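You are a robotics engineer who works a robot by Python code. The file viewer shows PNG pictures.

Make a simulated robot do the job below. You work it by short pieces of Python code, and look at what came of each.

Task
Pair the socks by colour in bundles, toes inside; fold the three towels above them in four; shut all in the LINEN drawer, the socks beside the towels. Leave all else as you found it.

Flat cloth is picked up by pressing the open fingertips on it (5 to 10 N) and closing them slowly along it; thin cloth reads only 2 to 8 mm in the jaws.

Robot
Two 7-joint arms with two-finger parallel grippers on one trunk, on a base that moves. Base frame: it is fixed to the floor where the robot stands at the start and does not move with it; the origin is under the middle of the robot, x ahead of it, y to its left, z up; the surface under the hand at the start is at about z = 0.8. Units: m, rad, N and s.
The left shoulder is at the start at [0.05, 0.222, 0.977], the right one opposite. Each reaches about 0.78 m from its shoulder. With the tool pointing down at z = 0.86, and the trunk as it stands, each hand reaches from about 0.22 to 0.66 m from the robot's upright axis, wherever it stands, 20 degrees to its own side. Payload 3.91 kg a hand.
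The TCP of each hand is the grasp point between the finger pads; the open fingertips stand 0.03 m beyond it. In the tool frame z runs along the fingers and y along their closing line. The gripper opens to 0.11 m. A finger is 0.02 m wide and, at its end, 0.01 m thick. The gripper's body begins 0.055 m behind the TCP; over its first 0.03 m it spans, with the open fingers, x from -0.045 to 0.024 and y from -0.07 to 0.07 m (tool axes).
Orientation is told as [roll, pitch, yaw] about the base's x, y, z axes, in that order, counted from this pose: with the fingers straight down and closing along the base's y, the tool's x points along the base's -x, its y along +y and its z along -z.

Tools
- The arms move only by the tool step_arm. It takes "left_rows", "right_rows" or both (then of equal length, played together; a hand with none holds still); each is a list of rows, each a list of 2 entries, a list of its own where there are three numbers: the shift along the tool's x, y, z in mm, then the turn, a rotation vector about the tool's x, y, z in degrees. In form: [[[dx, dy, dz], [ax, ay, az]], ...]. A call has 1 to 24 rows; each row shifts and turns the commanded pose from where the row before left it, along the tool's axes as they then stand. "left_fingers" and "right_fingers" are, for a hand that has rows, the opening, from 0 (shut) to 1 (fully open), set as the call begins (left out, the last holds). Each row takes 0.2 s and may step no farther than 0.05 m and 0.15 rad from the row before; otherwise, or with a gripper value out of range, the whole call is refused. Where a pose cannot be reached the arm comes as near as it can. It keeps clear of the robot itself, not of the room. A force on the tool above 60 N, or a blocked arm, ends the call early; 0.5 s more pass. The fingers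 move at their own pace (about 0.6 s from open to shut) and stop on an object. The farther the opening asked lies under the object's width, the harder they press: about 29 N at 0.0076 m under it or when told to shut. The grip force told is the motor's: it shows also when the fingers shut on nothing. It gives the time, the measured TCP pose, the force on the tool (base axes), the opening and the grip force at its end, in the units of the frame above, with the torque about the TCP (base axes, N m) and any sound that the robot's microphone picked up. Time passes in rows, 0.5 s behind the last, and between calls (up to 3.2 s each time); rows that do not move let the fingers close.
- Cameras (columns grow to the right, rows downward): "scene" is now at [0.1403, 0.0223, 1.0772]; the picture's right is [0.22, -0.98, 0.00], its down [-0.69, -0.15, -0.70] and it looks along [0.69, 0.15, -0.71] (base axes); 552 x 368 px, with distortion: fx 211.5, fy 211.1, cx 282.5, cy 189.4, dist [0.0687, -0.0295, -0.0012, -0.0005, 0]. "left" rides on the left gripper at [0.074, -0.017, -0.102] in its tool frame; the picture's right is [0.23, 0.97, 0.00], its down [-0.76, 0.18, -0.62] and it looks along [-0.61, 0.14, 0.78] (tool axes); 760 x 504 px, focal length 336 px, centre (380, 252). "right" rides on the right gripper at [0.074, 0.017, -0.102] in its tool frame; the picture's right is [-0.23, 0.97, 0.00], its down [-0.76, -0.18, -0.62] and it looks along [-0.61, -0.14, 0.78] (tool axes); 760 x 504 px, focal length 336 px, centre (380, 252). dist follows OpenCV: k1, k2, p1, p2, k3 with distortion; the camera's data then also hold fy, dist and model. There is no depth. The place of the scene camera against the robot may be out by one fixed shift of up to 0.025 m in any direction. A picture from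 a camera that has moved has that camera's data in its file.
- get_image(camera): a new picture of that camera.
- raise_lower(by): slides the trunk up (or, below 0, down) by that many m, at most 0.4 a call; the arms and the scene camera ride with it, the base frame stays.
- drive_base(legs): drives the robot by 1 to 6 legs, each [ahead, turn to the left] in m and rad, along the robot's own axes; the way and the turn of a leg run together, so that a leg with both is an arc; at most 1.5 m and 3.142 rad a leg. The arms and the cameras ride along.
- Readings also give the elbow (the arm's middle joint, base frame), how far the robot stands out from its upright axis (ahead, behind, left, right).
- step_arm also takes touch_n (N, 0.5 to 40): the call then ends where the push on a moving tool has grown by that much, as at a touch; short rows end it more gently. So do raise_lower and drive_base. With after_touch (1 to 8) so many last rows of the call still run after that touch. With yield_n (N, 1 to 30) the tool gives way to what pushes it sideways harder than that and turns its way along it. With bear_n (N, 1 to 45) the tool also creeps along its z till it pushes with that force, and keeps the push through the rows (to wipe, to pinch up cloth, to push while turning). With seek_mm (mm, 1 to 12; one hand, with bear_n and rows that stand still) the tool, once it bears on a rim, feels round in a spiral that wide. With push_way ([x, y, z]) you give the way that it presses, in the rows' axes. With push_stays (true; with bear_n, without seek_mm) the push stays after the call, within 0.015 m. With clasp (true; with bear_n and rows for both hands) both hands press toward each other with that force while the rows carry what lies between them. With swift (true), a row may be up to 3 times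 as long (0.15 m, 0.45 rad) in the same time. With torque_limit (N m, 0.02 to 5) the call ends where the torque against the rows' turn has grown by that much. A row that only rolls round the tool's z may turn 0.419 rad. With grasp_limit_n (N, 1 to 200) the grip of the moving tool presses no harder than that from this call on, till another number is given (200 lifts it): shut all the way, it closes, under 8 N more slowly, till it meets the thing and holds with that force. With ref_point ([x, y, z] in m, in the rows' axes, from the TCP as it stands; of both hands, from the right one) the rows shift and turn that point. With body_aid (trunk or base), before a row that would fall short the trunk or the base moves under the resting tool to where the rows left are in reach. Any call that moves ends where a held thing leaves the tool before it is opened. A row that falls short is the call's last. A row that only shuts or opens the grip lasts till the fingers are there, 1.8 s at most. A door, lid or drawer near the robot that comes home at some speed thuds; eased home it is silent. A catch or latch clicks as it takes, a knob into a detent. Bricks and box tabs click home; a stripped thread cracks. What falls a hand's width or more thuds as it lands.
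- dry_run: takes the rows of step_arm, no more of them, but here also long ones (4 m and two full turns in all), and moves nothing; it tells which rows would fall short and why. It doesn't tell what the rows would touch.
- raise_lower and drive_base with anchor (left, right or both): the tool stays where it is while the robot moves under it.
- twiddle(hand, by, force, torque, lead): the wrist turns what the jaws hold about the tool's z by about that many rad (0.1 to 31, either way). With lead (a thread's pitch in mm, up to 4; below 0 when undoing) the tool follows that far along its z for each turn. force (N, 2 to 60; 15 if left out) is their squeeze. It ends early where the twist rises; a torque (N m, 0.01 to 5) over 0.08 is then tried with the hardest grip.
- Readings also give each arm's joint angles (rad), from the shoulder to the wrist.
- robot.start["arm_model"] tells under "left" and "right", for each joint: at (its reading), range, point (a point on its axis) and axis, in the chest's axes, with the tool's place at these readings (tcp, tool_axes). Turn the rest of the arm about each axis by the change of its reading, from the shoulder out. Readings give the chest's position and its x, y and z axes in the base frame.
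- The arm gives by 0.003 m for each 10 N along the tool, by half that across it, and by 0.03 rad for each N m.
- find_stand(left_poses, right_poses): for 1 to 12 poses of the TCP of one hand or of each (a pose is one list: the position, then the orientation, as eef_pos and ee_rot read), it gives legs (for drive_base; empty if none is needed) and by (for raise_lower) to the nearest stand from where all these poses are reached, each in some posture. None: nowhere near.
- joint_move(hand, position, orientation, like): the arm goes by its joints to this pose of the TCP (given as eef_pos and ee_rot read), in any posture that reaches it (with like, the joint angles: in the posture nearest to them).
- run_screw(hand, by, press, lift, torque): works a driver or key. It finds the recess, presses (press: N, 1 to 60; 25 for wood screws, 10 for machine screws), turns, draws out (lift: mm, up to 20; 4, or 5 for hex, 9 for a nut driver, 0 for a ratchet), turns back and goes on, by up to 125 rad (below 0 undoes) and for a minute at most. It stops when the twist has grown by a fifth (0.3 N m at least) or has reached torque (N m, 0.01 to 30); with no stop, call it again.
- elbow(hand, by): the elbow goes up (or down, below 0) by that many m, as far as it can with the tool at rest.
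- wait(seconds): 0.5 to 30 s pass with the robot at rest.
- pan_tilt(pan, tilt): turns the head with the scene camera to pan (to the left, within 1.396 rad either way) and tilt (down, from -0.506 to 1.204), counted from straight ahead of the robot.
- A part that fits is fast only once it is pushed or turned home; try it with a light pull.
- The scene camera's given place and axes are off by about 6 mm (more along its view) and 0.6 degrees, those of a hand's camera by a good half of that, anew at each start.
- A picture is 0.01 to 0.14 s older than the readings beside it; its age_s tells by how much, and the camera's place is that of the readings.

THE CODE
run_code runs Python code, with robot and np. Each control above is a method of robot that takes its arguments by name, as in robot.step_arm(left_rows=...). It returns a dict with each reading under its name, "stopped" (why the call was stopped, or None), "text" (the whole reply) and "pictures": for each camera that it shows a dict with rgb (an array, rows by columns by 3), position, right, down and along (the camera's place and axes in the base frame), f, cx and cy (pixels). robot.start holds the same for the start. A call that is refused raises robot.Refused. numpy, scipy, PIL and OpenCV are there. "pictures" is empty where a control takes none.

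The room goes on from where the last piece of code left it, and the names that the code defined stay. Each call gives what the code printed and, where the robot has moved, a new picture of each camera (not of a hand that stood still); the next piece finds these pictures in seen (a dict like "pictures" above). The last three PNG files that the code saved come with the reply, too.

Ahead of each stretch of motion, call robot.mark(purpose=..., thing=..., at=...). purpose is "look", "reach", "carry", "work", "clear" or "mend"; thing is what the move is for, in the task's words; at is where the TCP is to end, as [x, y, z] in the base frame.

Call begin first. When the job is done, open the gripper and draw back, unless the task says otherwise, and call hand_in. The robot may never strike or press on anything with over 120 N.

Request:
begin()

```text
The code runs in /workdir/runs/start0.
time: 0.0
left_eef_pos: [0.4874, 0.2728, 0.8806]
left_ee_rot: [0.002, 0.002, 0.0]
left_ft_force: [0.0, 0.0, 0.0]
left_moment: [0.0, 0.0, 0.0]
left_gripper_width: 0.1099
left_grip_force: 0.0
left_joint angles: [1.838, 0.86, -1.655, 1.527, 1.74, -1.7, 0.672]
left_elbow: [0.252, 0.435, 1.031]
right_eef_pos: [0.4866, -0.0942, 0.9263]
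right_ee_rot: [0.003, 0.0, -0.004]
right_ft_force: [0.0, 0.0, 0.0]
right_moment: [0.0, 0.0, 0.0]
right_gripper_width: 0.1099
right_grip_force: 0.1
right_joint angles: [1.92, 0.41, -1.632, 1.389, -1.267, 1.7, -2.149]
right_elbow: [0.314, -0.322, 1.072]
trunk travel left (down, up): [-0.219, 0.263]
robot x, y, heading: [0.0014, 0.0024, 0.003]
stands out: [0.54, 0.29, 0.5, 0.39]
chest position: [0.0, 0.0, 0.9772]
chest axes: [[1.0, 0.0, 0.0], [0.0, 1.0, 0.0], [0.0, 0.0, 1.0]]
head pan, tilt: [0.22, 0.792]
at 0 s; pictures: scene, right, left
```

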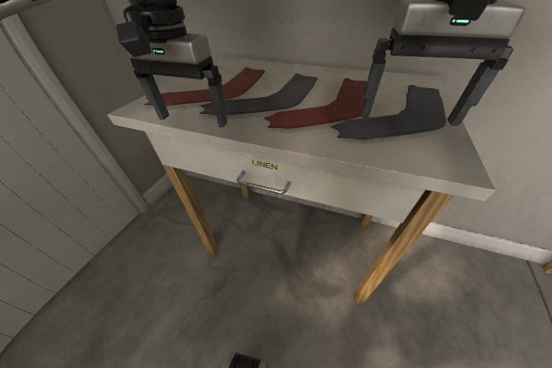

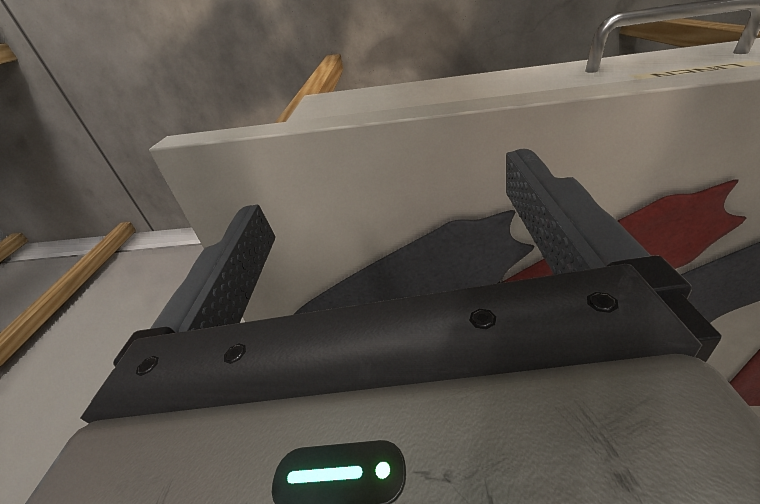

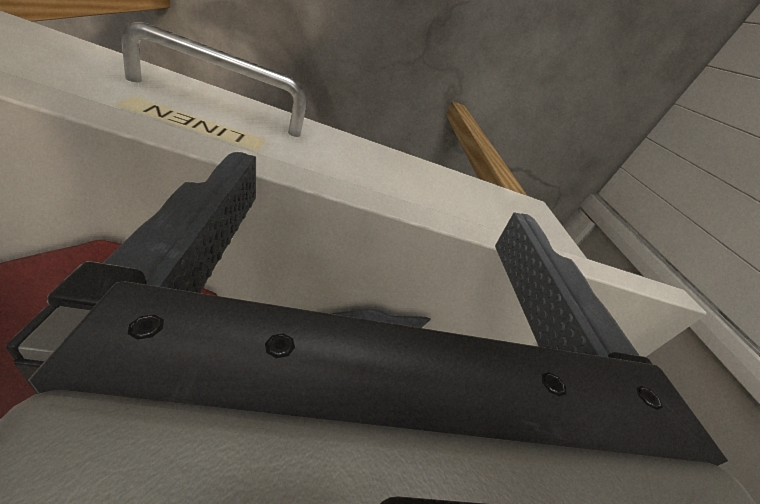

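```python
import cv2, json
from PIL import Image
print(robot.start.keys())
for k,v in robot.start.items():
    if k not in('pictures','text'): print(k,v)
P=robot.start['pictures']
for c in P:
    print(c,{k:v for k,v in P[c].items() if k!='rgb'})
im=P['scene']['rgb']
Image.fromarray(im).resize((1656,1104),Image.LANCZOS).save('s.png')
print([m for m in dir(robot) if not m.startswith('_')])
```

```text
dict_keys(['stopped', 'text', 'time', 'left_eef_pos', 'left_ee_rot', 'left_ft_force', 'left_moment', 'left_gripper_width', 'left_grip_force', 'left_joint angles', 'left_elbow', 'right_eef_pos', 'right_ee_rot', 'right_ft_force', 'right_moment', 'right_gripper_width', 'right_grip_force', 'right_joint angles', 'right_elbow', 'trunk travel left (down, up)', 'robot x, y, heading', 'stands out', 'chest position', 'chest axes', 'head pan, tilt', 'pictures', 'arm_model'])
stopped None
time 0.0
left_eef_pos [0.4874, 0.2728, 0.8806]
left_ee_rot [0.002, 0.002, 0.0]
left_ft_force [0.0, 0.0, 0.0]
left_moment [0.0, 0.0, 0.0]
left_gripper_width 0.1099
left_grip_force 0.0
left_joint angles [1.838, 0.86, -1.655, 1.527, 1.74, -1.7, 0.672]
left_elbow [0.252, 0.435, 1.031]
right_eef_pos [0.4866, -0.0942, 0.9263]
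right_ee_rot [0.003, 0.0, -0.004]
right_ft_force [0.0, 0.0, 0.0]
right_moment [0.0, 0.0, 0.0]
right_gripper_width 0.1099
right_grip_force 0.1
right_joint angles [1.92, 0.41, -1.632, 1.389, -1.267, 1.7, -2.149]
right_elbow [0.314, -0.322, 1.072]
trunk travel left (down, up) [-0.219, 0.263]
robot x, y, heading [0.0014, 0.0024, 0.003]
stands out [0.54, 0.29, 0.5, 0.39]
chest position [0.0, 0.0, 0.9772]
chest axes [[1.0, 0.0, 0.0], [0.0, 1.0, 0.0], [0.0, 0.0, 1.0]]
head pan, tilt [0.22, 0.792]
arm_model {'left': {'at': [1.83766, 0.85975, -1.6537, 1.52786, 1.74062, -1.7003, 0.67195], 'range': [[-1.15192, 2.96706], [-0.40143, 2.56563], [-2.56563, 2.56563], [0.03491, 2.51327], [-2.86234, 2.86234], [-2.00713, 2.00713], [-3.00197, 3.00197]], 'point': [[0.05, 0.1578, 0.0], [0.05, 0.2222, 0.0], [0.1062, 0.2899, 0.0154], [0.2524, 0.4347, 0.0536], [0.3359, 0.3935, 0.0686], [0.4879, 0.2726, 0.0934], [0.4878, 0.2727, 0.0384]], 'axis': [[0.0, -1.0, 0.0], [-0.2637, 0.0, 0.9646], [-0.6295, -0.7577, -0.1721], [0.2023, 0.0541, -0.9778], [-0.7765, 0.6173, -0.1265], [-0.6224, -0.7827, 0.0008], [0.0025, -0.0009, 1.0]], 'slides': [False, False, False, False, False, False, False], 'tcp': [0.4874, 0.2728, -0.0966], 'tool_axes': [[-1.0, -0.0001, 0.0025], [-0.0001, 1.0, 0.0009], [-0.0025, 0.0009, -1.0]]}, 'right': {'at': [1.91969, 0.40963, -1.63276, 1.38928, -1.26693, 1.70065, -2.14867], 'range': [[-1.15192, 2.96706], [-0.40143, 2.56563], [-2.56563, 2.56563], [0.03491, 2.51327], [-2.86234, 2.86234], [-2.00713, 2.00713], [-3.00197, 3.00197]], 'point': [[0.05, -0.1578, 0.0], [0.05, -0.2222, 0.0], [0.127, -0.2578, 0.028], [0.3144, -0.3225, 0.0949], [0.3801, -0.2573, 0.113], [0.4866, -0.095, 0.1391], [0.4866, -0.0948, 0.0841]], 'axis': [[0.0, -1.0, 0.0], [0.3419, 0.0, -0.9398], [0.862, -0.3983, 0.3136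], [-0.318, 0.0568, 0.9464], [0.5438, 0.8286, 0.1331], [-0.8362, 0.5485, 0.0022], [0.0001, 0.0043, -1.0]], 'slides': [False, False, False, False, False, False, False], 'tcp': [0.4866, -0.0942, -0.0509], 'tool_axes': [[-1.0, 0.0027, -0.0001], [0.0027, 1.0, 0.0043], [0.0001, 0.0043, -1.0]]}}
scene {'position': array([0.1403, 0.0223, 1.0772]), 'right': array([ 0.2174, -0.9761,  0.    ]), 'down': array([-0.6949, -0.1548, -0.7022]), 'along': array([ 0.6854,  0.1527, -0.712 ]), 'f': 211.5, 'cx': 282.5, 'cy': 189.4, 'fy': 211.1, 'dist': array([ 0.0687, -0.0295, -0.0012, -0.0005,  0.    ]), 'model': 'radial', 'age_s': 0.034}
right {'position': array([ 0.4125, -0.077 ,  1.027 ]), 'right': array([0.2288, 0.9735, 0.0049]), 'down': array([ 0.7614, -0.182 ,  0.6221]), 'along': array([ 0.6065, -0.1386, -0.7829]), 'f': 335.9, 'cx': 380.0, 'cy': 252.0, 'age_s': 0.044}
left {'position': array([0.4137, 0.255 , 0.983 ]), 'right': array([-0.2285,  0.9735,  0.0023]), 'down': array([0.763 , 0.1776, 0.6215]), 'along': array([ 0.6047,  0.1437, -0.7834]), 'f': 335.9, 'cx': 380.0, 'cy': 252.0, 'age_s': 0.038}
['Refused', 'start']
at 0 s; pictures: s.png
```

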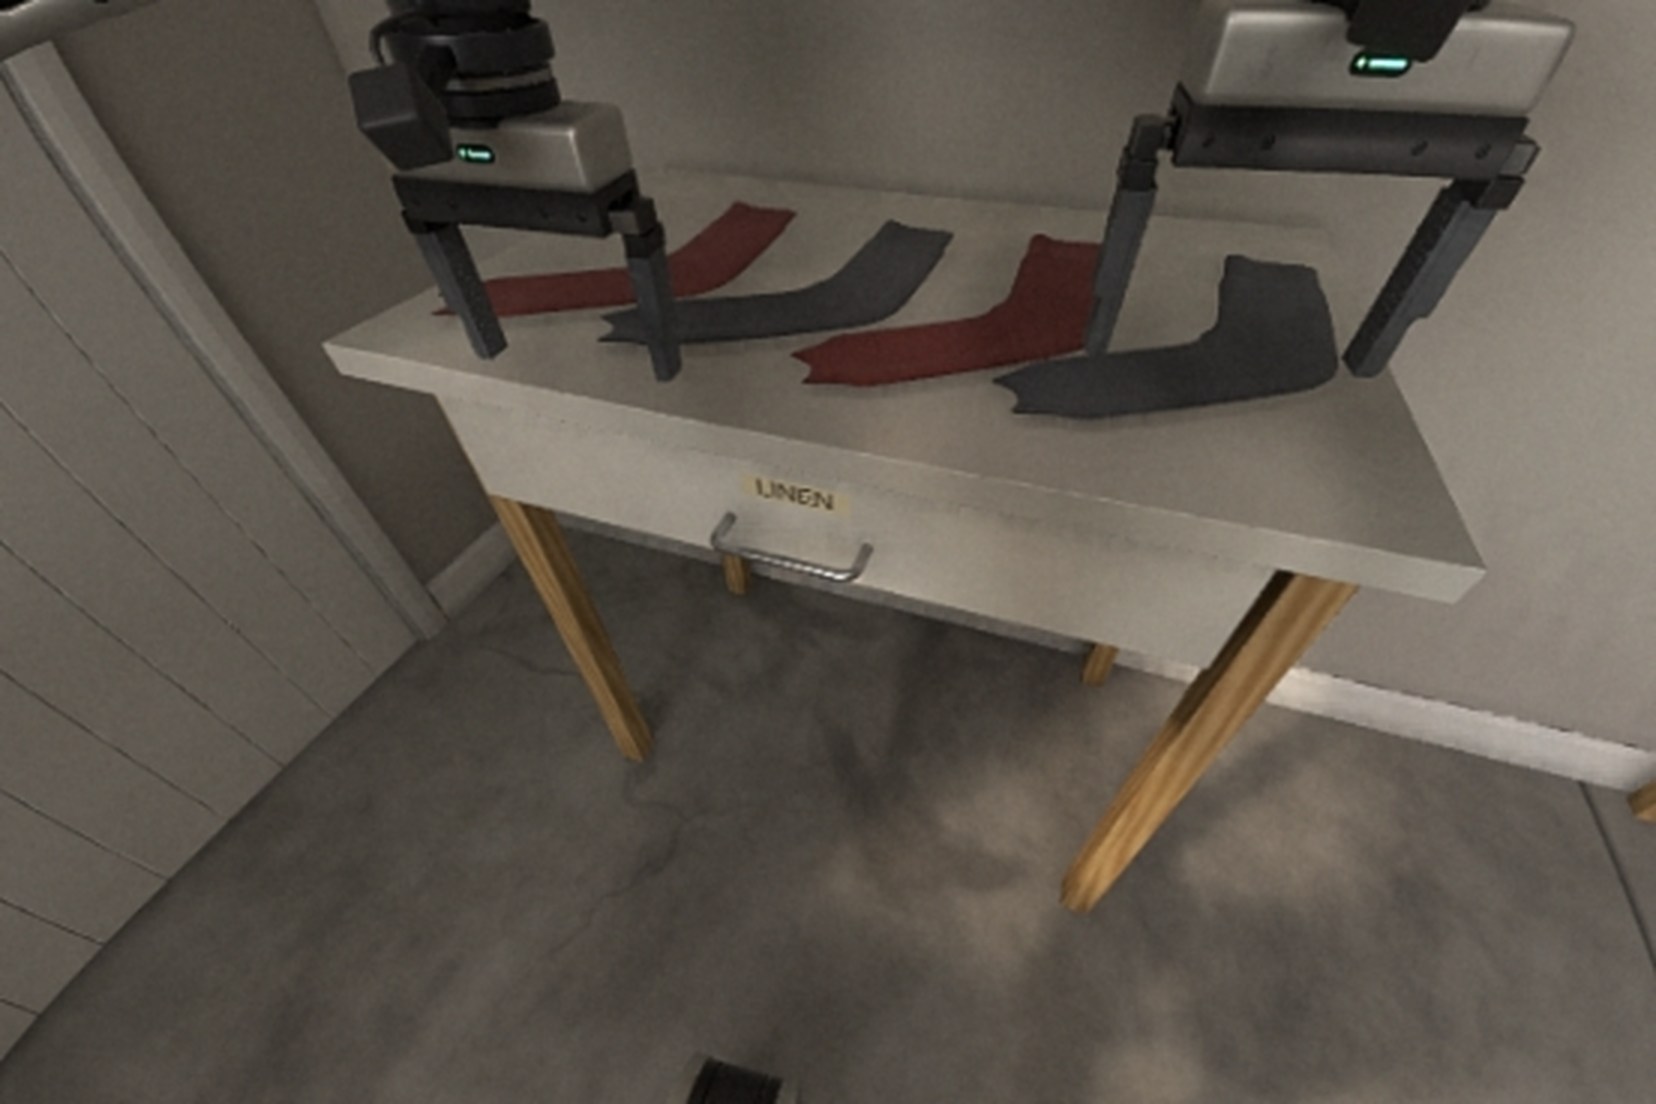

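```python
robot.mark(purpose="look", thing="three towels", at=[0.4874,0.2728,0.8806])
r=robot.pan_tilt(pan=0.1, tilt=0.05)
print(r['text'])
def big(p,name,s=3,box=None):
    im=p['rgb'] if isinstance(p,dict) else p
    if box is not None:
        im=im[box[1]:box[3],box[0]:box[2]]
    Image.fromarray(im).resize((int(im.shape[1]*s),int(im.shape[0]*s)),Image.LANCZOS).save(name)
p=robot.get_image(camera='scene')
print(p.keys())
```

```text
time: 1.5
left_eef_pos: [0.4874, 0.2728, 0.8806]
left_ee_rot: [0.002, 0.002, 0.0]
left_ft_force: [0.0, 0.1, 0.0]
left_moment: [-0.01, 0.0, 0.0]
left_gripper_width: 0.1099
left_grip_force: 0.0
left_joint angles: [1.838, 0.86, -1.655, 1.527, 1.74, -1.7, 0.672]
left_elbow: [0.252, 0.435, 1.031]
right_eef_pos: [0.4866, -0.0942, 0.9263]
right_ee_rot: [0.003, 0.0, -0.004]
right_ft_force: [0.1, 0.0, -0.1]
right_moment: [0.01, 0.03, 0.01]
right_gripper_width: 0.1099
right_grip_force: 0.0
right_joint angles: [1.92, 0.41, -1.632, 1.389, -1.267, 1.7, -2.149]
right_elbow: [0.314, -0.322, 1.072]
trunk travel left (down, up): [-0.219, 0.263]
robot x, y, heading: [0.0014, 0.0024, 0.003]
stands out: [0.54, 0.29, 0.5, 0.39]
chest position: [0.0, 0.0, 0.9772]
chest axes: [[1.0, 0.0, 0.0], [0.0, 1.0, 0.0], [0.0, 0.0, 1.0]]
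head pan, tilt: [0.101, 0.052]
dict_keys(['stopped', 'text', 'taken', 'pictures'])
at 1 s; pictures: scene
```

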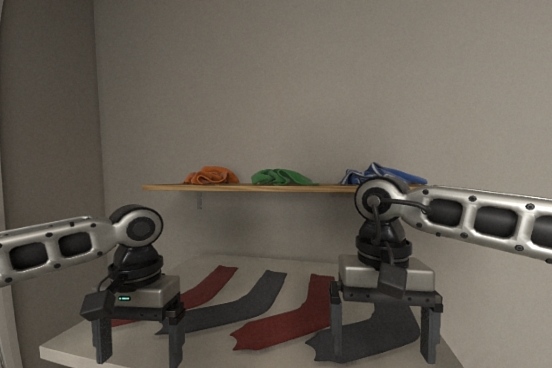

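```python
S1=seen['scene']
print({k:v for k,v in S1.items() if k!='rgb'})
big(S1,'s1.png',3)
big(S1,'s2.png',5,(130,130,450,230))
S0=robot.start['pictures']['scene']
def ray(p,u,v):
    if 'dist' in p:
        K=np.array([[p['f'],0,p['cx']],[0,p.get('fy',p['f']),p['cy']],[0,0,1.]])
        x,y=cv2.undistortPoints(np.array([[[u,v]]],float),K,np.array(p['dist'],float))[0,0]
    else:
        x=(u-p['cx'])/p['f']; y=(v-p['cy'])/p['f']
    d=np.array(p['along'])+x*np.array(p['right'])+y*np.array(p['down'])
    return np.array(p['position']),d/np.linalg.norm(d)
def hit(p,u,v,z=0.8,ax=2):
    o,d=ray(p,u,v); t=(z-o[ax])/d[ax]; return o+t*d
def proj(p,X):
    X=np.atleast_2d(np.array(X,float))-np.array(p['position'])
    c=np.stack([X@np.array(p['right']),X@np.array(p['down']),X@np.array(p['along'])],1)
    if 'dist' in p:
        K=np.array([[p['f'],0,p['cx']],[0,p.get('fy',p['f']),p['cy']],[0,0,1.]])
        uv=cv2.projectPoints(c.reshape(-1,1,3),np.zeros(3),np.zeros(3),K,np.array(p['dist'],float))[0][:,0]
    else:
        uv=np.stack([p['cx']+p['f']*c[:,0]/c[:,2],p['cy']+p['f']*c[:,1]/c[:,2]],1)
    return uv
def tri(*obs):
    A=np.zeros((3,3));b=np.zeros(3)
    for p,u,v in obs:
        o,d=ray(p,u,v);M=np.eye(3)-np.outer(d,d);A+=M;b+=M@o
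    X=np.linalg.solve(A,b)
    return X,[np.round(proj(p,X)[0]-[u,v],1) for p,u,v in obs]
np.set_printoptions(precision=4,suppress=True,linewidth=160)
R0=robot.start['pictures']['right'];L0=robot.start['pictures']['left']
def s3(u,v): return (u+.5)/3-.5,(v+.5)/3-.5
print('FR corner',tri((S0,*s3(1484,570)),(R0,150,150)))
print('FL corner',tri((S0,*s3(325,344)),(L0,706,312)))
for n,uv in dict(FL=(325,344),FR=(1484,570),BL=(665,168),BR=(1325,232)).items(): print(n,hit(S0,*s3(*uv)))
```

```text
{'position': array([0.1614, 0.0123, 1.1643]), 'right': array([ 0.1007, -0.9949,  0.    ]), 'down': array([-0.0521, -0.0053, -0.9986]), 'along': array([ 0.9935,  0.1006, -0.0523]), 'f': 211.5, 'cx': 282.5, 'cy': 189.4, 'fy': 211.1, 'dist': array([ 0.0687, -0.0295, -0.0012, -0.0005,  0.    ]), 'model': 'radial', 'age_s': 0.027}
FR corner (array([ 0.4574, -0.2479,  0.8206]), [array([-8.7,  0.5]), array([-18.3,   2.2])])
FL corner (array([0.5418, 0.5406, 0.8205]), [array([3.7, 2. ]), array([13.4,  4.8])])
FL [0.5812 0.5995 0.8   ]
FR [ 0.4875 -0.2847  0.8   ]
BL [1.185  0.5412 0.8   ]
BR [ 1.0852 -0.3524  0.8   ]
at 1 s; pictures: s1.png, s2.png
```

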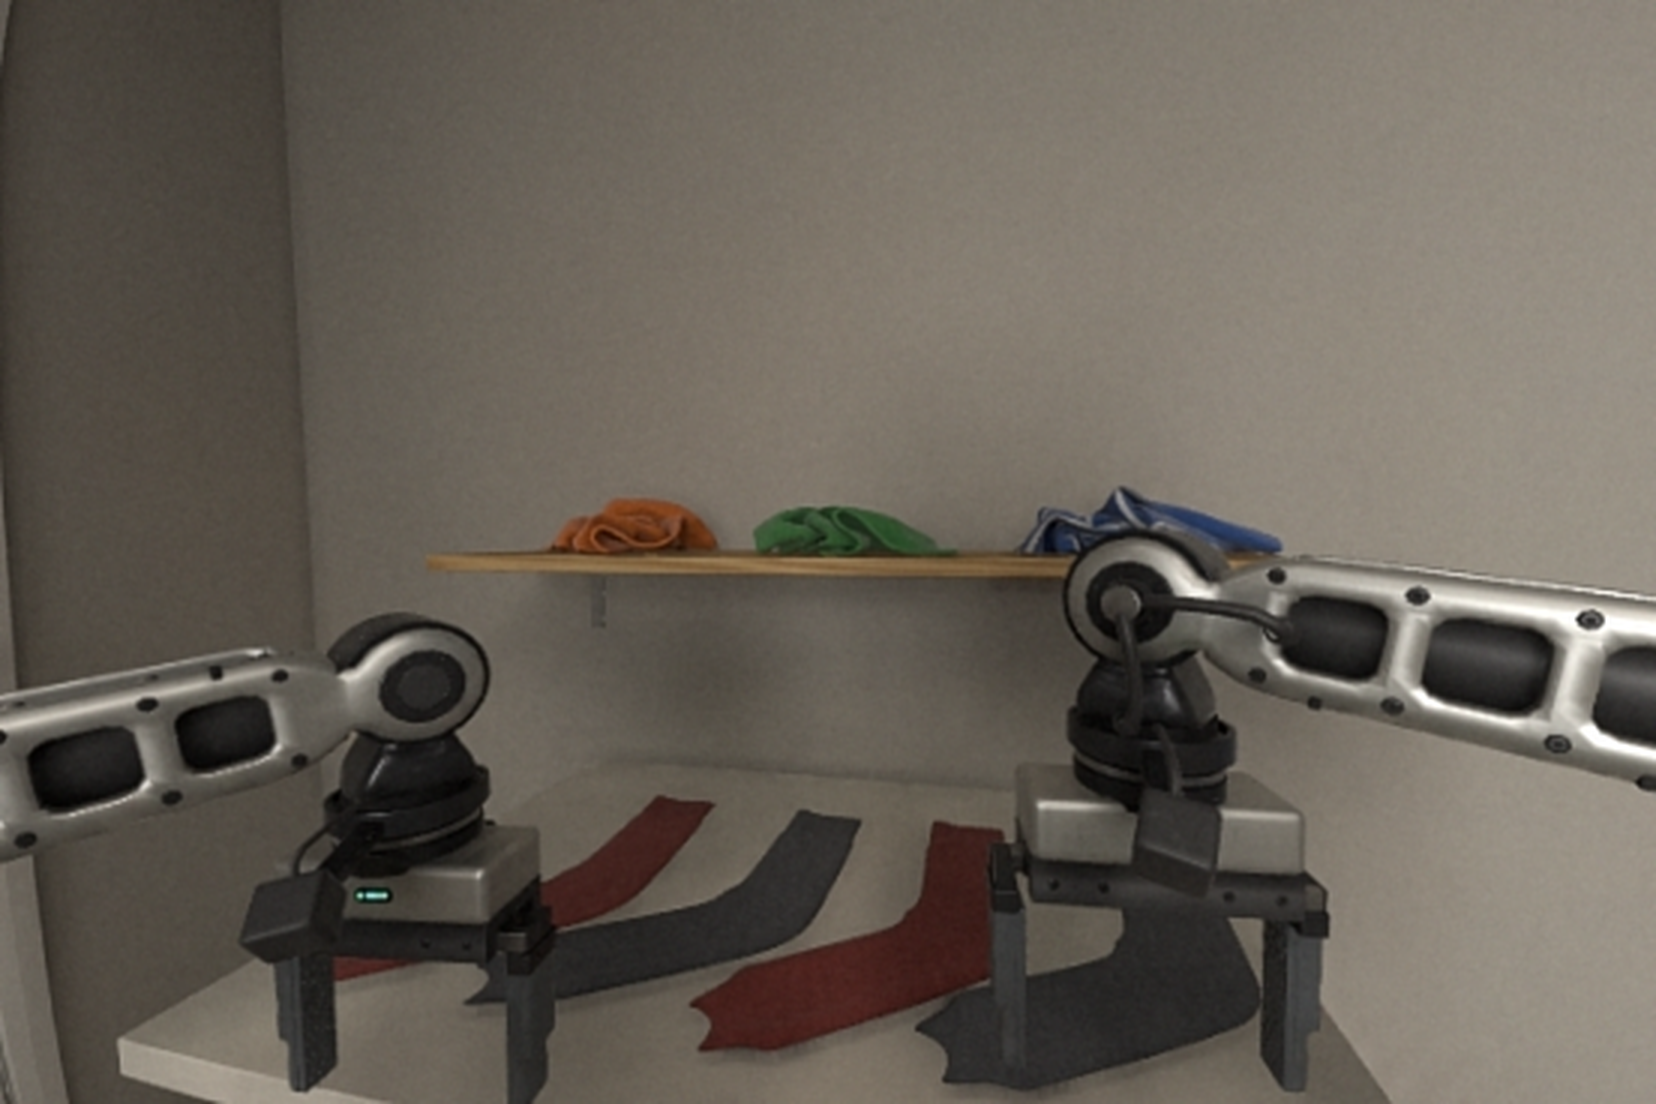

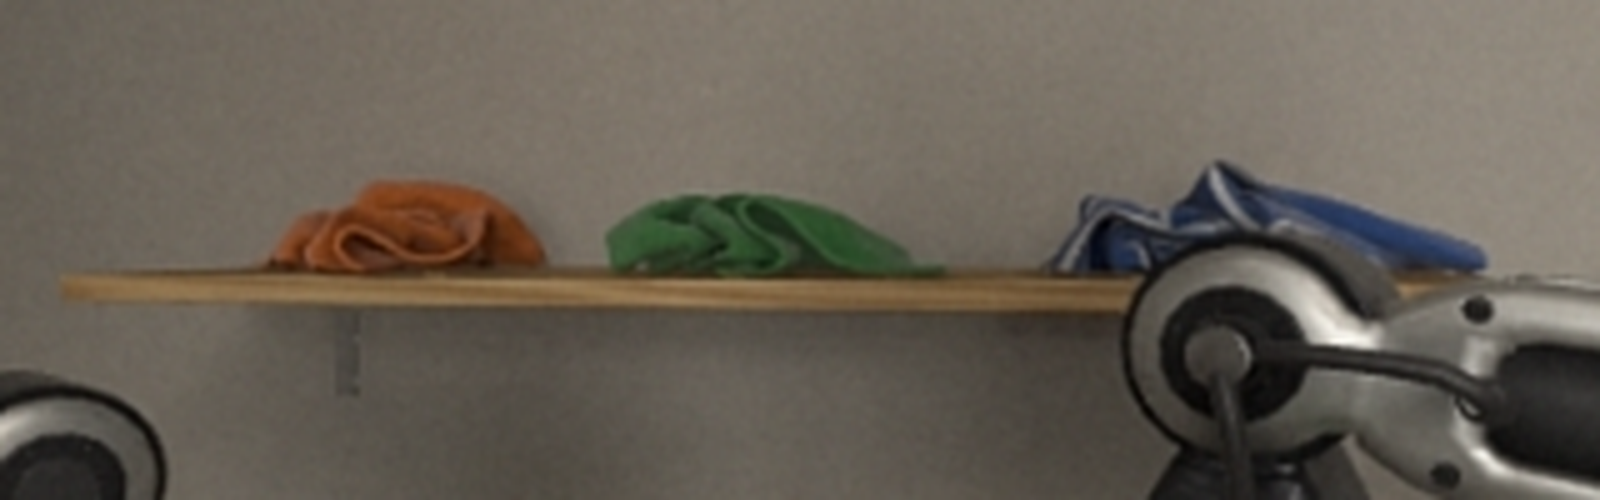

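```python
from scipy.spatial.transform import Rotation as Rot
R_DOWN=np.diag([-1.,1,-1])
def Rof(rpy): return Rot.from_euler('xyz',rpy).as_matrix()@R_DOWN
def rpyof(R): return Rot.from_matrix(R@R_DOWN.T).as_euler('xyz')
st=robot.start
def tips(r,h):
    p=np.array(r[h+'_eef_pos']);R=Rof(r[h+'_ee_rot']);w=r[h+'_gripper_width']/2
    return np.array([p+R@[x,s*(w+y),0.03] for s in(-1,1) for x,y in((-.01,0),(.01,0),(.01,.01),(-.01,.01))])
def crop(p,box,s,pts=None,grid=10):
    im=p['rgb'][box[1]:box[3],box[0]:box[2]]
    im=cv2.resize(im,None,fx=s,fy=s,interpolation=cv2.INTER_CUBIC).copy()
    im=np.clip(255*(im/255.)**0.7,0,255).astype(np.uint8)
    if grid:
        for u in range((box[0]//grid+1)*grid,box[2],grid):
            x=int((u-box[0]+.5)*s);cv2.line(im,(x,0),(x,8),(255,255,0),1);cv2.putText(im,str(u),(x-12,20),0,0.4,(255,255,0),1)
        for v in range((box[1]//grid+1)*grid,box[3],grid):
            y=int((v-box[1]+.5)*s);cv2.line(im,(0,y),(8,y),(255,255,0),1);cv2.putText(im,str(v),(10,y+4),0,0.4,(255,255,0),1)
    if pts is not None:
        for u,v in pts: cv2.circle(im,(int((u-box[0]+.5)*s),int((v-box[1]+.5)*s)),2,(0,255,255),-1)
    return im
T=np.vstack([tips(st,'left'),tips(st,'right')])
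Image.fromarray(crop(S0,(100,50,330,210),7,proj(S0,T))).save('a.png')
Image.fromarray(crop(S0,(290,50,520,210),7,proj(S0,T))).save('b.png')
Image.fromarray(crop(S1,(30,250,470,368),4,proj(S1,T),20)).save('c.png')
print(proj(S0,T),proj(L0,T[:8]),proj(R0,T[8:]))
```

```text
[[226.9643 131.081 ]
 [222.9698 136.1991]
 [227.7576 136.8463]
 [231.6102 131.6916]
 [177.2728 124.4205]
 [171.7788 129.1609]
 [167.2439 128.5306]
 [172.868  123.8224]
 [436.091  130.4941]
 [439.5371 137.1286]
 [446.904  137.8476]
 [443.1412 131.1471]
 [363.6647 123.7553]
 [364.0586 129.7449]
 [357.6748 129.1006]
 [357.5194 123.1636]] [[254.8895 195.3584]
 [255.0215 152.9747]
 [229.5823 147.5034]
 [231.5381 190.7445]
 [484.9651 240.8188]
 [503.369  206.3875]
 [523.4657 210.7098]
 [503.7523 244.5309]] [[273.7964 242.9048]
 [255.2732 208.3077]
 [234.952  212.6033]
 [254.8173 246.5927]
 [505.7676 197.8285]
 [505.8855 155.3322]
 [531.5036 149.9169]
 [529.2646 193.2626]]
at 1 s; pictures: a.png, b.png, c.png
```

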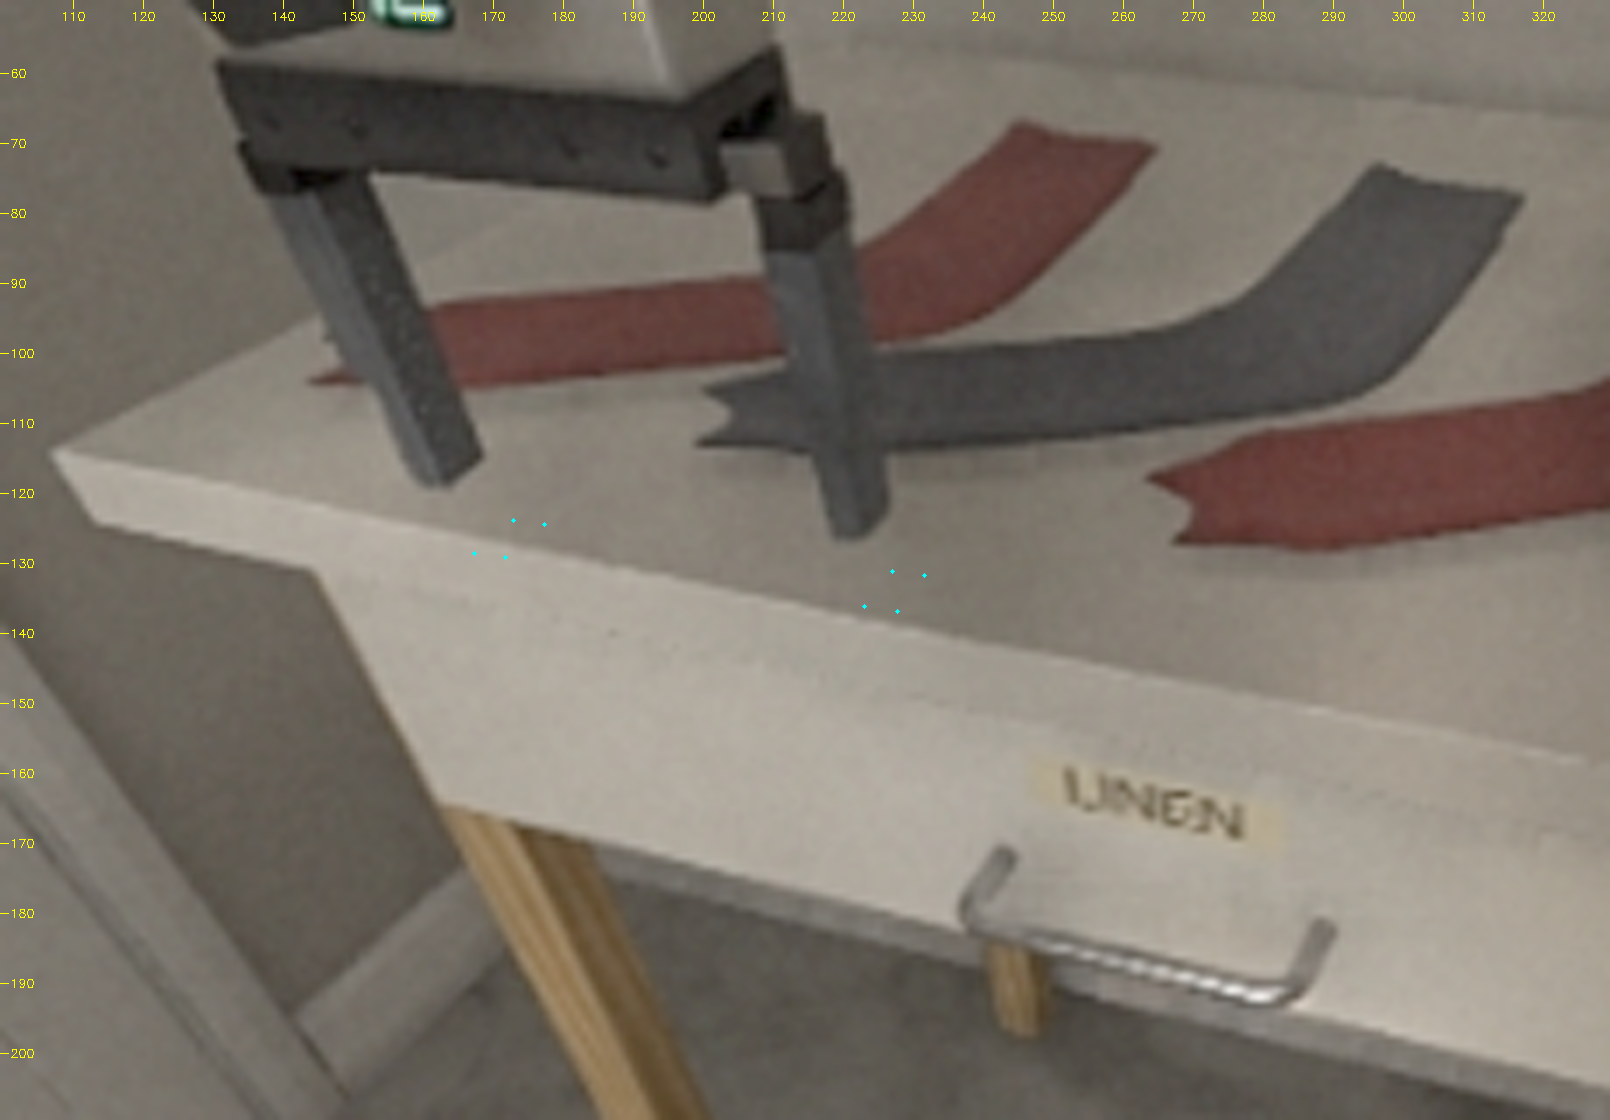

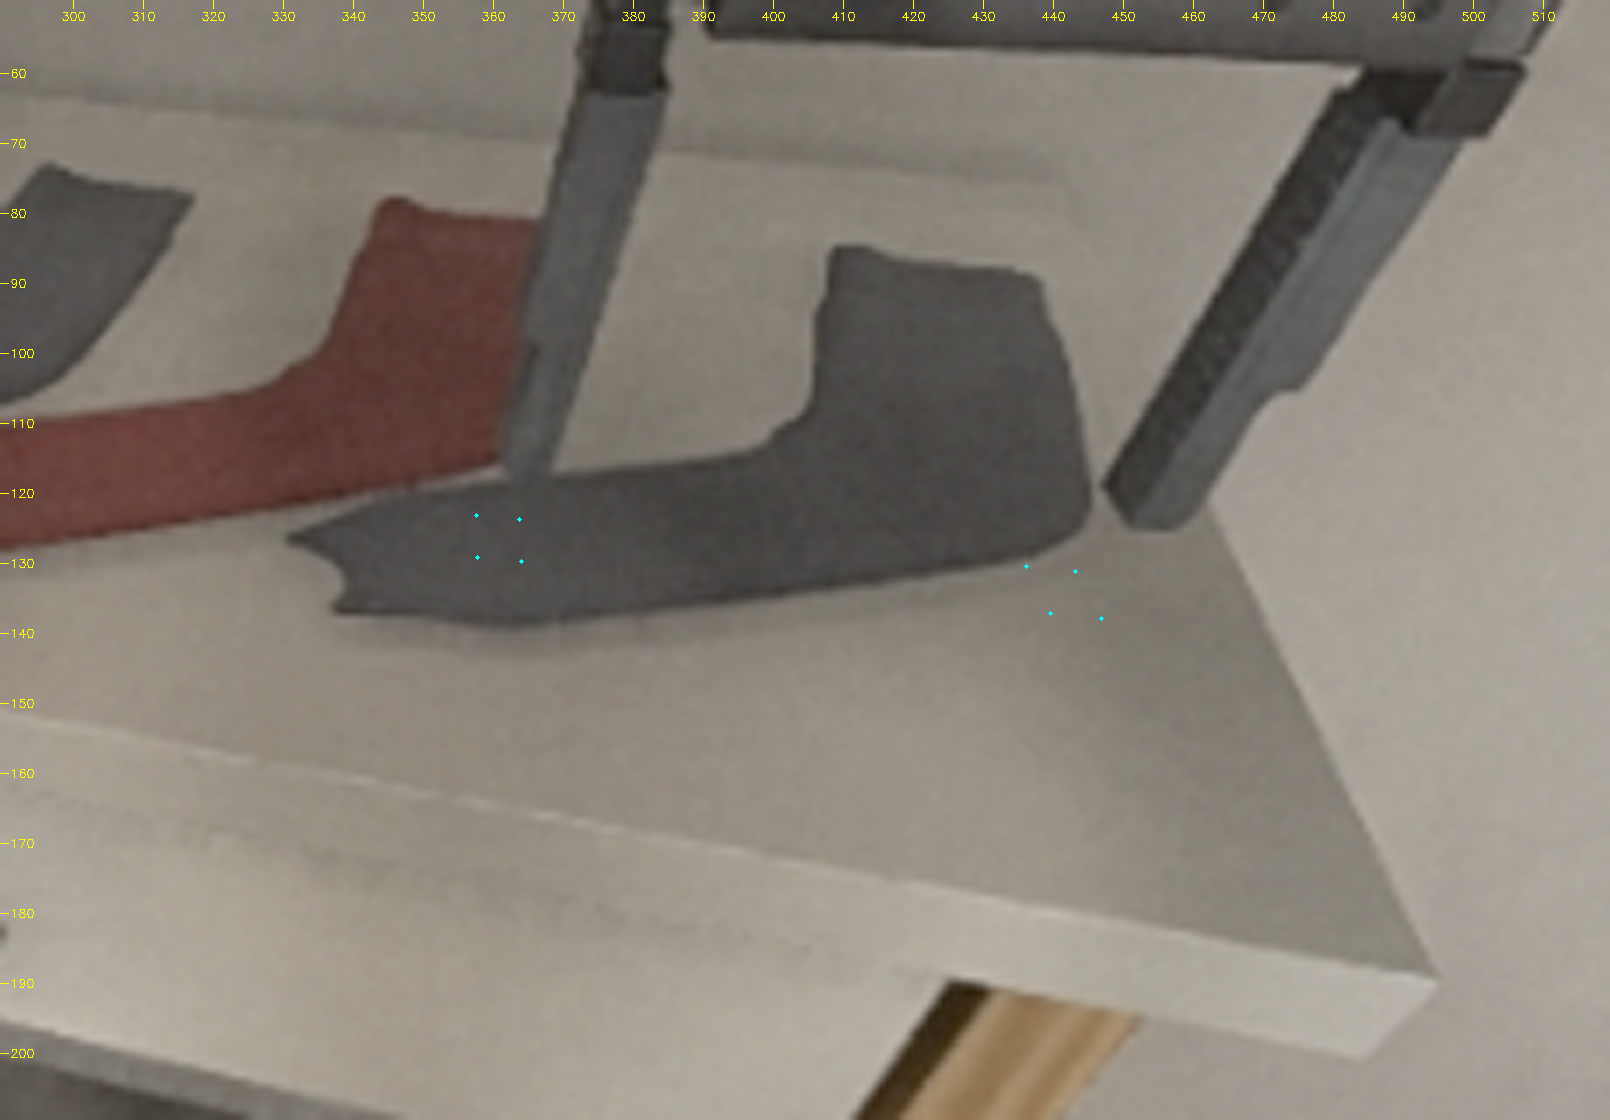

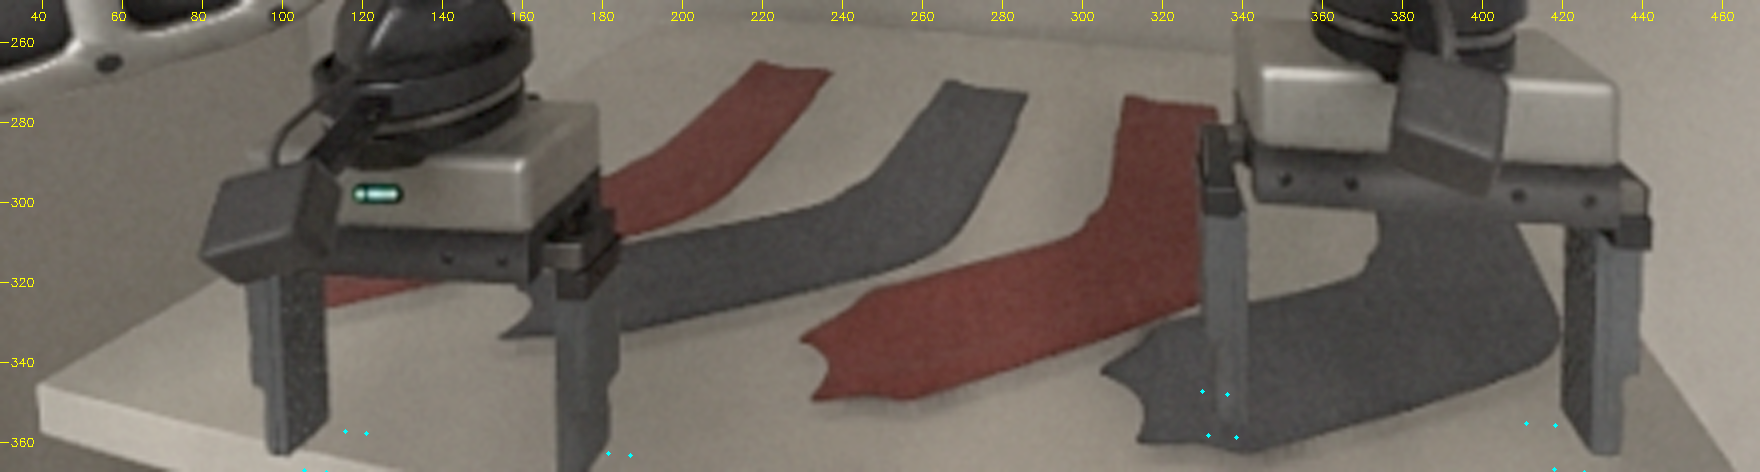

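```python
from scipy.optimize import least_squares
CAL={'scene':np.zeros(9),'left':np.zeros(9),'right':np.zeros(9)}
def fix(p,cam,c=None,head=0.0):
    c=CAL[cam] if c is None else c
    M=np.stack([p['right'],p['down'],p['along']],1).astype(float)
    q=dict(p)
    q['position']=np.array(p['position'])+Rot.from_euler('z',head).apply(c[6:9])+M@c[0:3]
    M2=M@Rot.from_rotvec(c[3:6]).as_matrix()
    q['right'],q['down'],q['along']=M2.T
    return q
TL=tips(st,'left');TR=tips(st,'right')
# index: 0..3 -y finger (far-in, near-in, near-out, far-out); 4..7 +y finger
known=[('S0',TL[6],159.5,118.6),('S0',TL[5],162.8,119.4),('S0',TL[4],168.6,114.8),('S0',TL[1],218.5,126.4),('S0',TL[2],222.4,126.8),('S0',TL[3],226.4,122.4),
('S0',TR[0],446.9,118.9),('S0',TR[1],450.9,124.9),('S0',TR[2],458.1,125.2),('S0',(TR[5]+TR[6])/2,364.9,118.1),
('S1',TL[6],96.3,362.5),('S1',TL[5],101.3,363.2),('S1',TL[4],111.5,354.5),('S1',(TR[5]+TR[6])/2,338.3,355.7),('S1',TR[0],420.3,352),('S1',TR[1],427.5,362.7),('S1',TR[2],434.5,362.7)]
cross={'FRt':[('S0',494.9,189.5),('R0',150,150)],'FRb':[('S0',484.5,200.5),('R0',168,135)],
'FLt':[('S0',106.6,114.1),('L0',706,312),('S1',38.8,346)],'FLb':[('S0',113.1,124.1),('L0',685,290),('S1',40,357)],
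'hL':[('S0',243.1,171.6),('L0',295,132),('R0',742,50)],'hR':[('S0',288.8,182.1),('L0',133,78),('R0',593,68)],
'g2a':[('S0',330.5,126.4),('S1',304.5,342),('R0',534,247)],'g2b':[('S0',336.9,136.6),('S1',313.8,359.5),('R0',514,210)],
'r2a':[('S0',263.2,117.6),('S1',229.3,334),('R0',746,217)],'r2b':[('S0',266.9,127.1),('S1',232.3,349.5),('R0',738,180)],
'g1b':[('S0',198.8,112.8),('S1',154,333.8),('L0',431,318)]}
raw={'S0':(S0,'scene'),'S1':(S1,'scene'),'L0':(L0,'left'),'R0':(R0,'right')}
names=list(cross)
def unpack(x):
    return {'scene':x[:9],'left':np.r_[x[9:15],0,0,0],'right':np.r_[x[15:21],0,0,0]},x[21:].reshape(-1,3)
def res(x):
    c,X=unpack(x);cams={k:fix(p,n,c[n]) for k,(p,n) in raw.items()}
    r=[]
    for k,Xk,u,v in known: r+=list((proj(cams[k],Xk)[0]-[u,v])/1.0)
    for n,Xn in zip(names,X):
        for k,u,v in cross[n]: r+=list((proj(cams[k],Xn)[0]-[u,v])/(0.7 if k[0]=='S' else 1.2))
    r+=list(x[:9]/np.r_[.004,.004,.006,.007,.007,.007,.015,.015,.015])
    for j in(9,15): r+=list(x[j:j+6]/np.r_[.002,.002,.003,.004,.004,.004])
    zs=[X[names.index(n),2] for n in('FRt','FLt')]+[X[names.index(n),2]-.003 for n in('g2a','g2b','r2a','r2b','g1b')]
    r+=list((np.array(zs)-np.mean(zs))/.002)
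    return np.array(r)
x0=np.r_[np.zeros(21),np.concatenate([tri(*[(raw[k][0],u,v) for k,u,v in cross[n]])[0] for n in names])]
sol=least_squares(res,x0)
c,X=unpack(sol.x);print(c,np.sqrt(np.mean(sol.fun**2)));print(np.round(sol.fun,1))
for n,Xn in zip(names,X):print(n,Xn)
```

```text
{'scene': array([-0.0011,  0.0084,  0.009 , -0.0033, -0.0023,  0.0025,  0.011 , -0.0021, -0.0121]), 'left': array([-0.0024, -0.0011,  0.0021,  0.0013, -0.0039, -0.0025,  0.    ,  0.    ,  0.    ]), 'right': array([-0.0009,  0.0016, -0.0027, -0.0015, -0.0019, -0.0047,  0.    ,  0.    ,  0.    ])} 0.5807279201813837
[-0.9  0.7  0.6  0.5  0.9  0.3 -0.9  0.6  0.3  0.8  0.6  0.   0.1 -1.   0.3 -0.3  1.2  0.1  0.5 -0.9 -0.5  1.3  0.2  1.2  1.1 -0.2 -0.4 -1.4 -1.3 -1.1 -0.7
  0.3  0.4  1.  -0.1  0.4 -0.   0.2 -0.6  0.  -0.6  0.2  0.5  0.1  0.3 -0.3 -0.1 -0.6 -0.5 -0.3 -0.5 -0.2 -0.2 -0.2 -0.3  0.1 -0.2  0.4 -0.2 -0.4 -0.3  0.
 -0.  -0.1 -0.   0.2  0.   0.1  0.3  0.   0.2  0.1  0.5  0.2  0.3  0.7  0.7  0.6  0.1  0.4 -0.1 -0.1  0.   0.1  0.  -0.4 -0.3 -0.6 -0.3 -0.5 -0.2  0.1 -0.2
 -0.2 -0.2 -0.  -0.3  2.1  1.5 -0.5 -0.3  0.4  0.7 -0.1 -0.8 -1.2 -0.5  0.7  0.3 -1.  -0.6 -0.5  0.8 -0.9 -0.4 -0.5 -1.2  0.4 -0.2 -0.1  0.   0.2 -0.2 -0.1]
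FRt [ 0.4644 -0.2565  0.8   ]
FRb [ 0.4626 -0.2551  0.7755]
FLt [0.5543 0.5536 0.7986]
FLb [0.5558 0.5567 0.7717]
hL [0.5214 0.206  0.7067]
hR [0.5079 0.0871 0.7076]
g2a [0.6139 0.0115 0.8018]
g2b [ 0.5724 -0.0056  0.8021]
r2a [0.6203 0.1749 0.8024]
r2b [0.5822 0.1552 0.8017]
g1b [0.6091 0.3397 0.8018]
at 1 s; pictures: none, as the robot has not moved
```

```python
CAL.update(c)
CAL['left']=c['left']*0.7;CAL['right']=c['right']*0.7
TH=-0.1105; TO=np.array([0.5094,0.1486,0.]); RT=Rot.from_euler('z',TH).as_matrix()
def W(p): return TO+RT@np.array(p,float)      # table -> base
def Tt(p): return RT.T@(np.array(p,float)-TO)   # base -> table
def ortho(p,z=0.802,xr=(-0.05,0.65),yr=(-0.48,0.48),s=1500,gam=0.7,grid=0.05):
    xs=np.arange(xr[1],xr[0],-1/s);ys=np.arange(yr[1],yr[0],-1/s)
    Y,Xg=np.meshgrid(ys,xs)
    Pw=np.stack([Xg,Y,np.full_like(Xg,z)],-1).reshape(-1,3)@RT.T+TO
    D=Pw-np.array(p['position']);cz=D@p['along'];x=D@p['right']/cz;y=D@p['down']/cz
    bad=(cz<0.02)|(x*x+y*y>3.0)
    if 'dist' in p:
        k1,k2,p1,p2,k3=p['dist'];r2=x*x+y*y;k=1+k1*r2+k2*r2*r2
        x,y=x*k+2*p1*x*y+p2*(r2+2*x*x),y*k+p1*(r2+2*y*y)+2*p2*x*y
    u=p['cx']+p['f']*x;v=p['cy']+p.get('fy',p['f'])*y
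    u[bad]=-10
    im=cv2.remap(p['rgb'],u.reshape(Xg.shape).astype(np.float32),v.reshape(Xg.shape).astype(np.float32),cv2.INTER_CUBIC)
    im=np.clip(255*(im/255.)**gam,0,255).astype(np.uint8).copy()
    if grid:
        ov=im.copy()
        for gx in np.arange(np.ceil(xr[0]/grid)*grid,xr[1],grid):
            r_=int(round((xr[1]-gx)*s));cv2.line(ov,(0,r_),(im.shape[1],r_),(255,255,0),1);cv2.putText(im,'%.2f'%gx,(2,r_-3),0,0.45,(0,255,255),1);cv2.putText(ov,'%.2f'%gx,(2,r_-3),0,0.45,(0,255,255),1)
        for gy in np.arange(np.ceil(yr[0]/grid)*grid,yr[1],grid):
            c_=int(round((yr[1]-gy)*s));cv2.line(ov,(c_,0),(c_,im.shape[0]),(255,255,0),1);cv2.putText(im,'%.2f'%gy,(c_+2,14),0,0.45,(0,255,255),1);cv2.putText(ov,'%.2f'%gy,(c_+2,14),0,0.45,(0,255,255),1)
        im=cv2.addWeighted(im,0.72,ov,0.28,0)
    return im
def sv(im,n): Image.fromarray(im).save(n)
S0f=fix(S0,'scene');S1f=fix(S1,'scene')
sv(ortho(S0f),'a.png');sv(ortho(S1f),'b.png')
for n,Xn in zip(names,X):print(n,Tt(Xn))
```

```text
FRt [-0.0001 -0.4076  0.8   ]
FRb [-0.002  -0.4064  0.7755]
FLt [-0.      0.4075  0.7986]
FLb [0.0011 0.4108 0.7717]
hL [0.0056 0.0583 0.7067]
hR [ 0.0052 -0.0613  0.7076]
g2a [ 0.119  -0.1247  0.8018]
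g2b [ 0.0796 -0.1463  0.8021]
r2a [0.1074 0.0384 0.8024]
r2b [0.0716 0.0146 0.8017]
g1b [0.078  0.201  0.8018]
at 1 s; pictures: a.png, b.png
```

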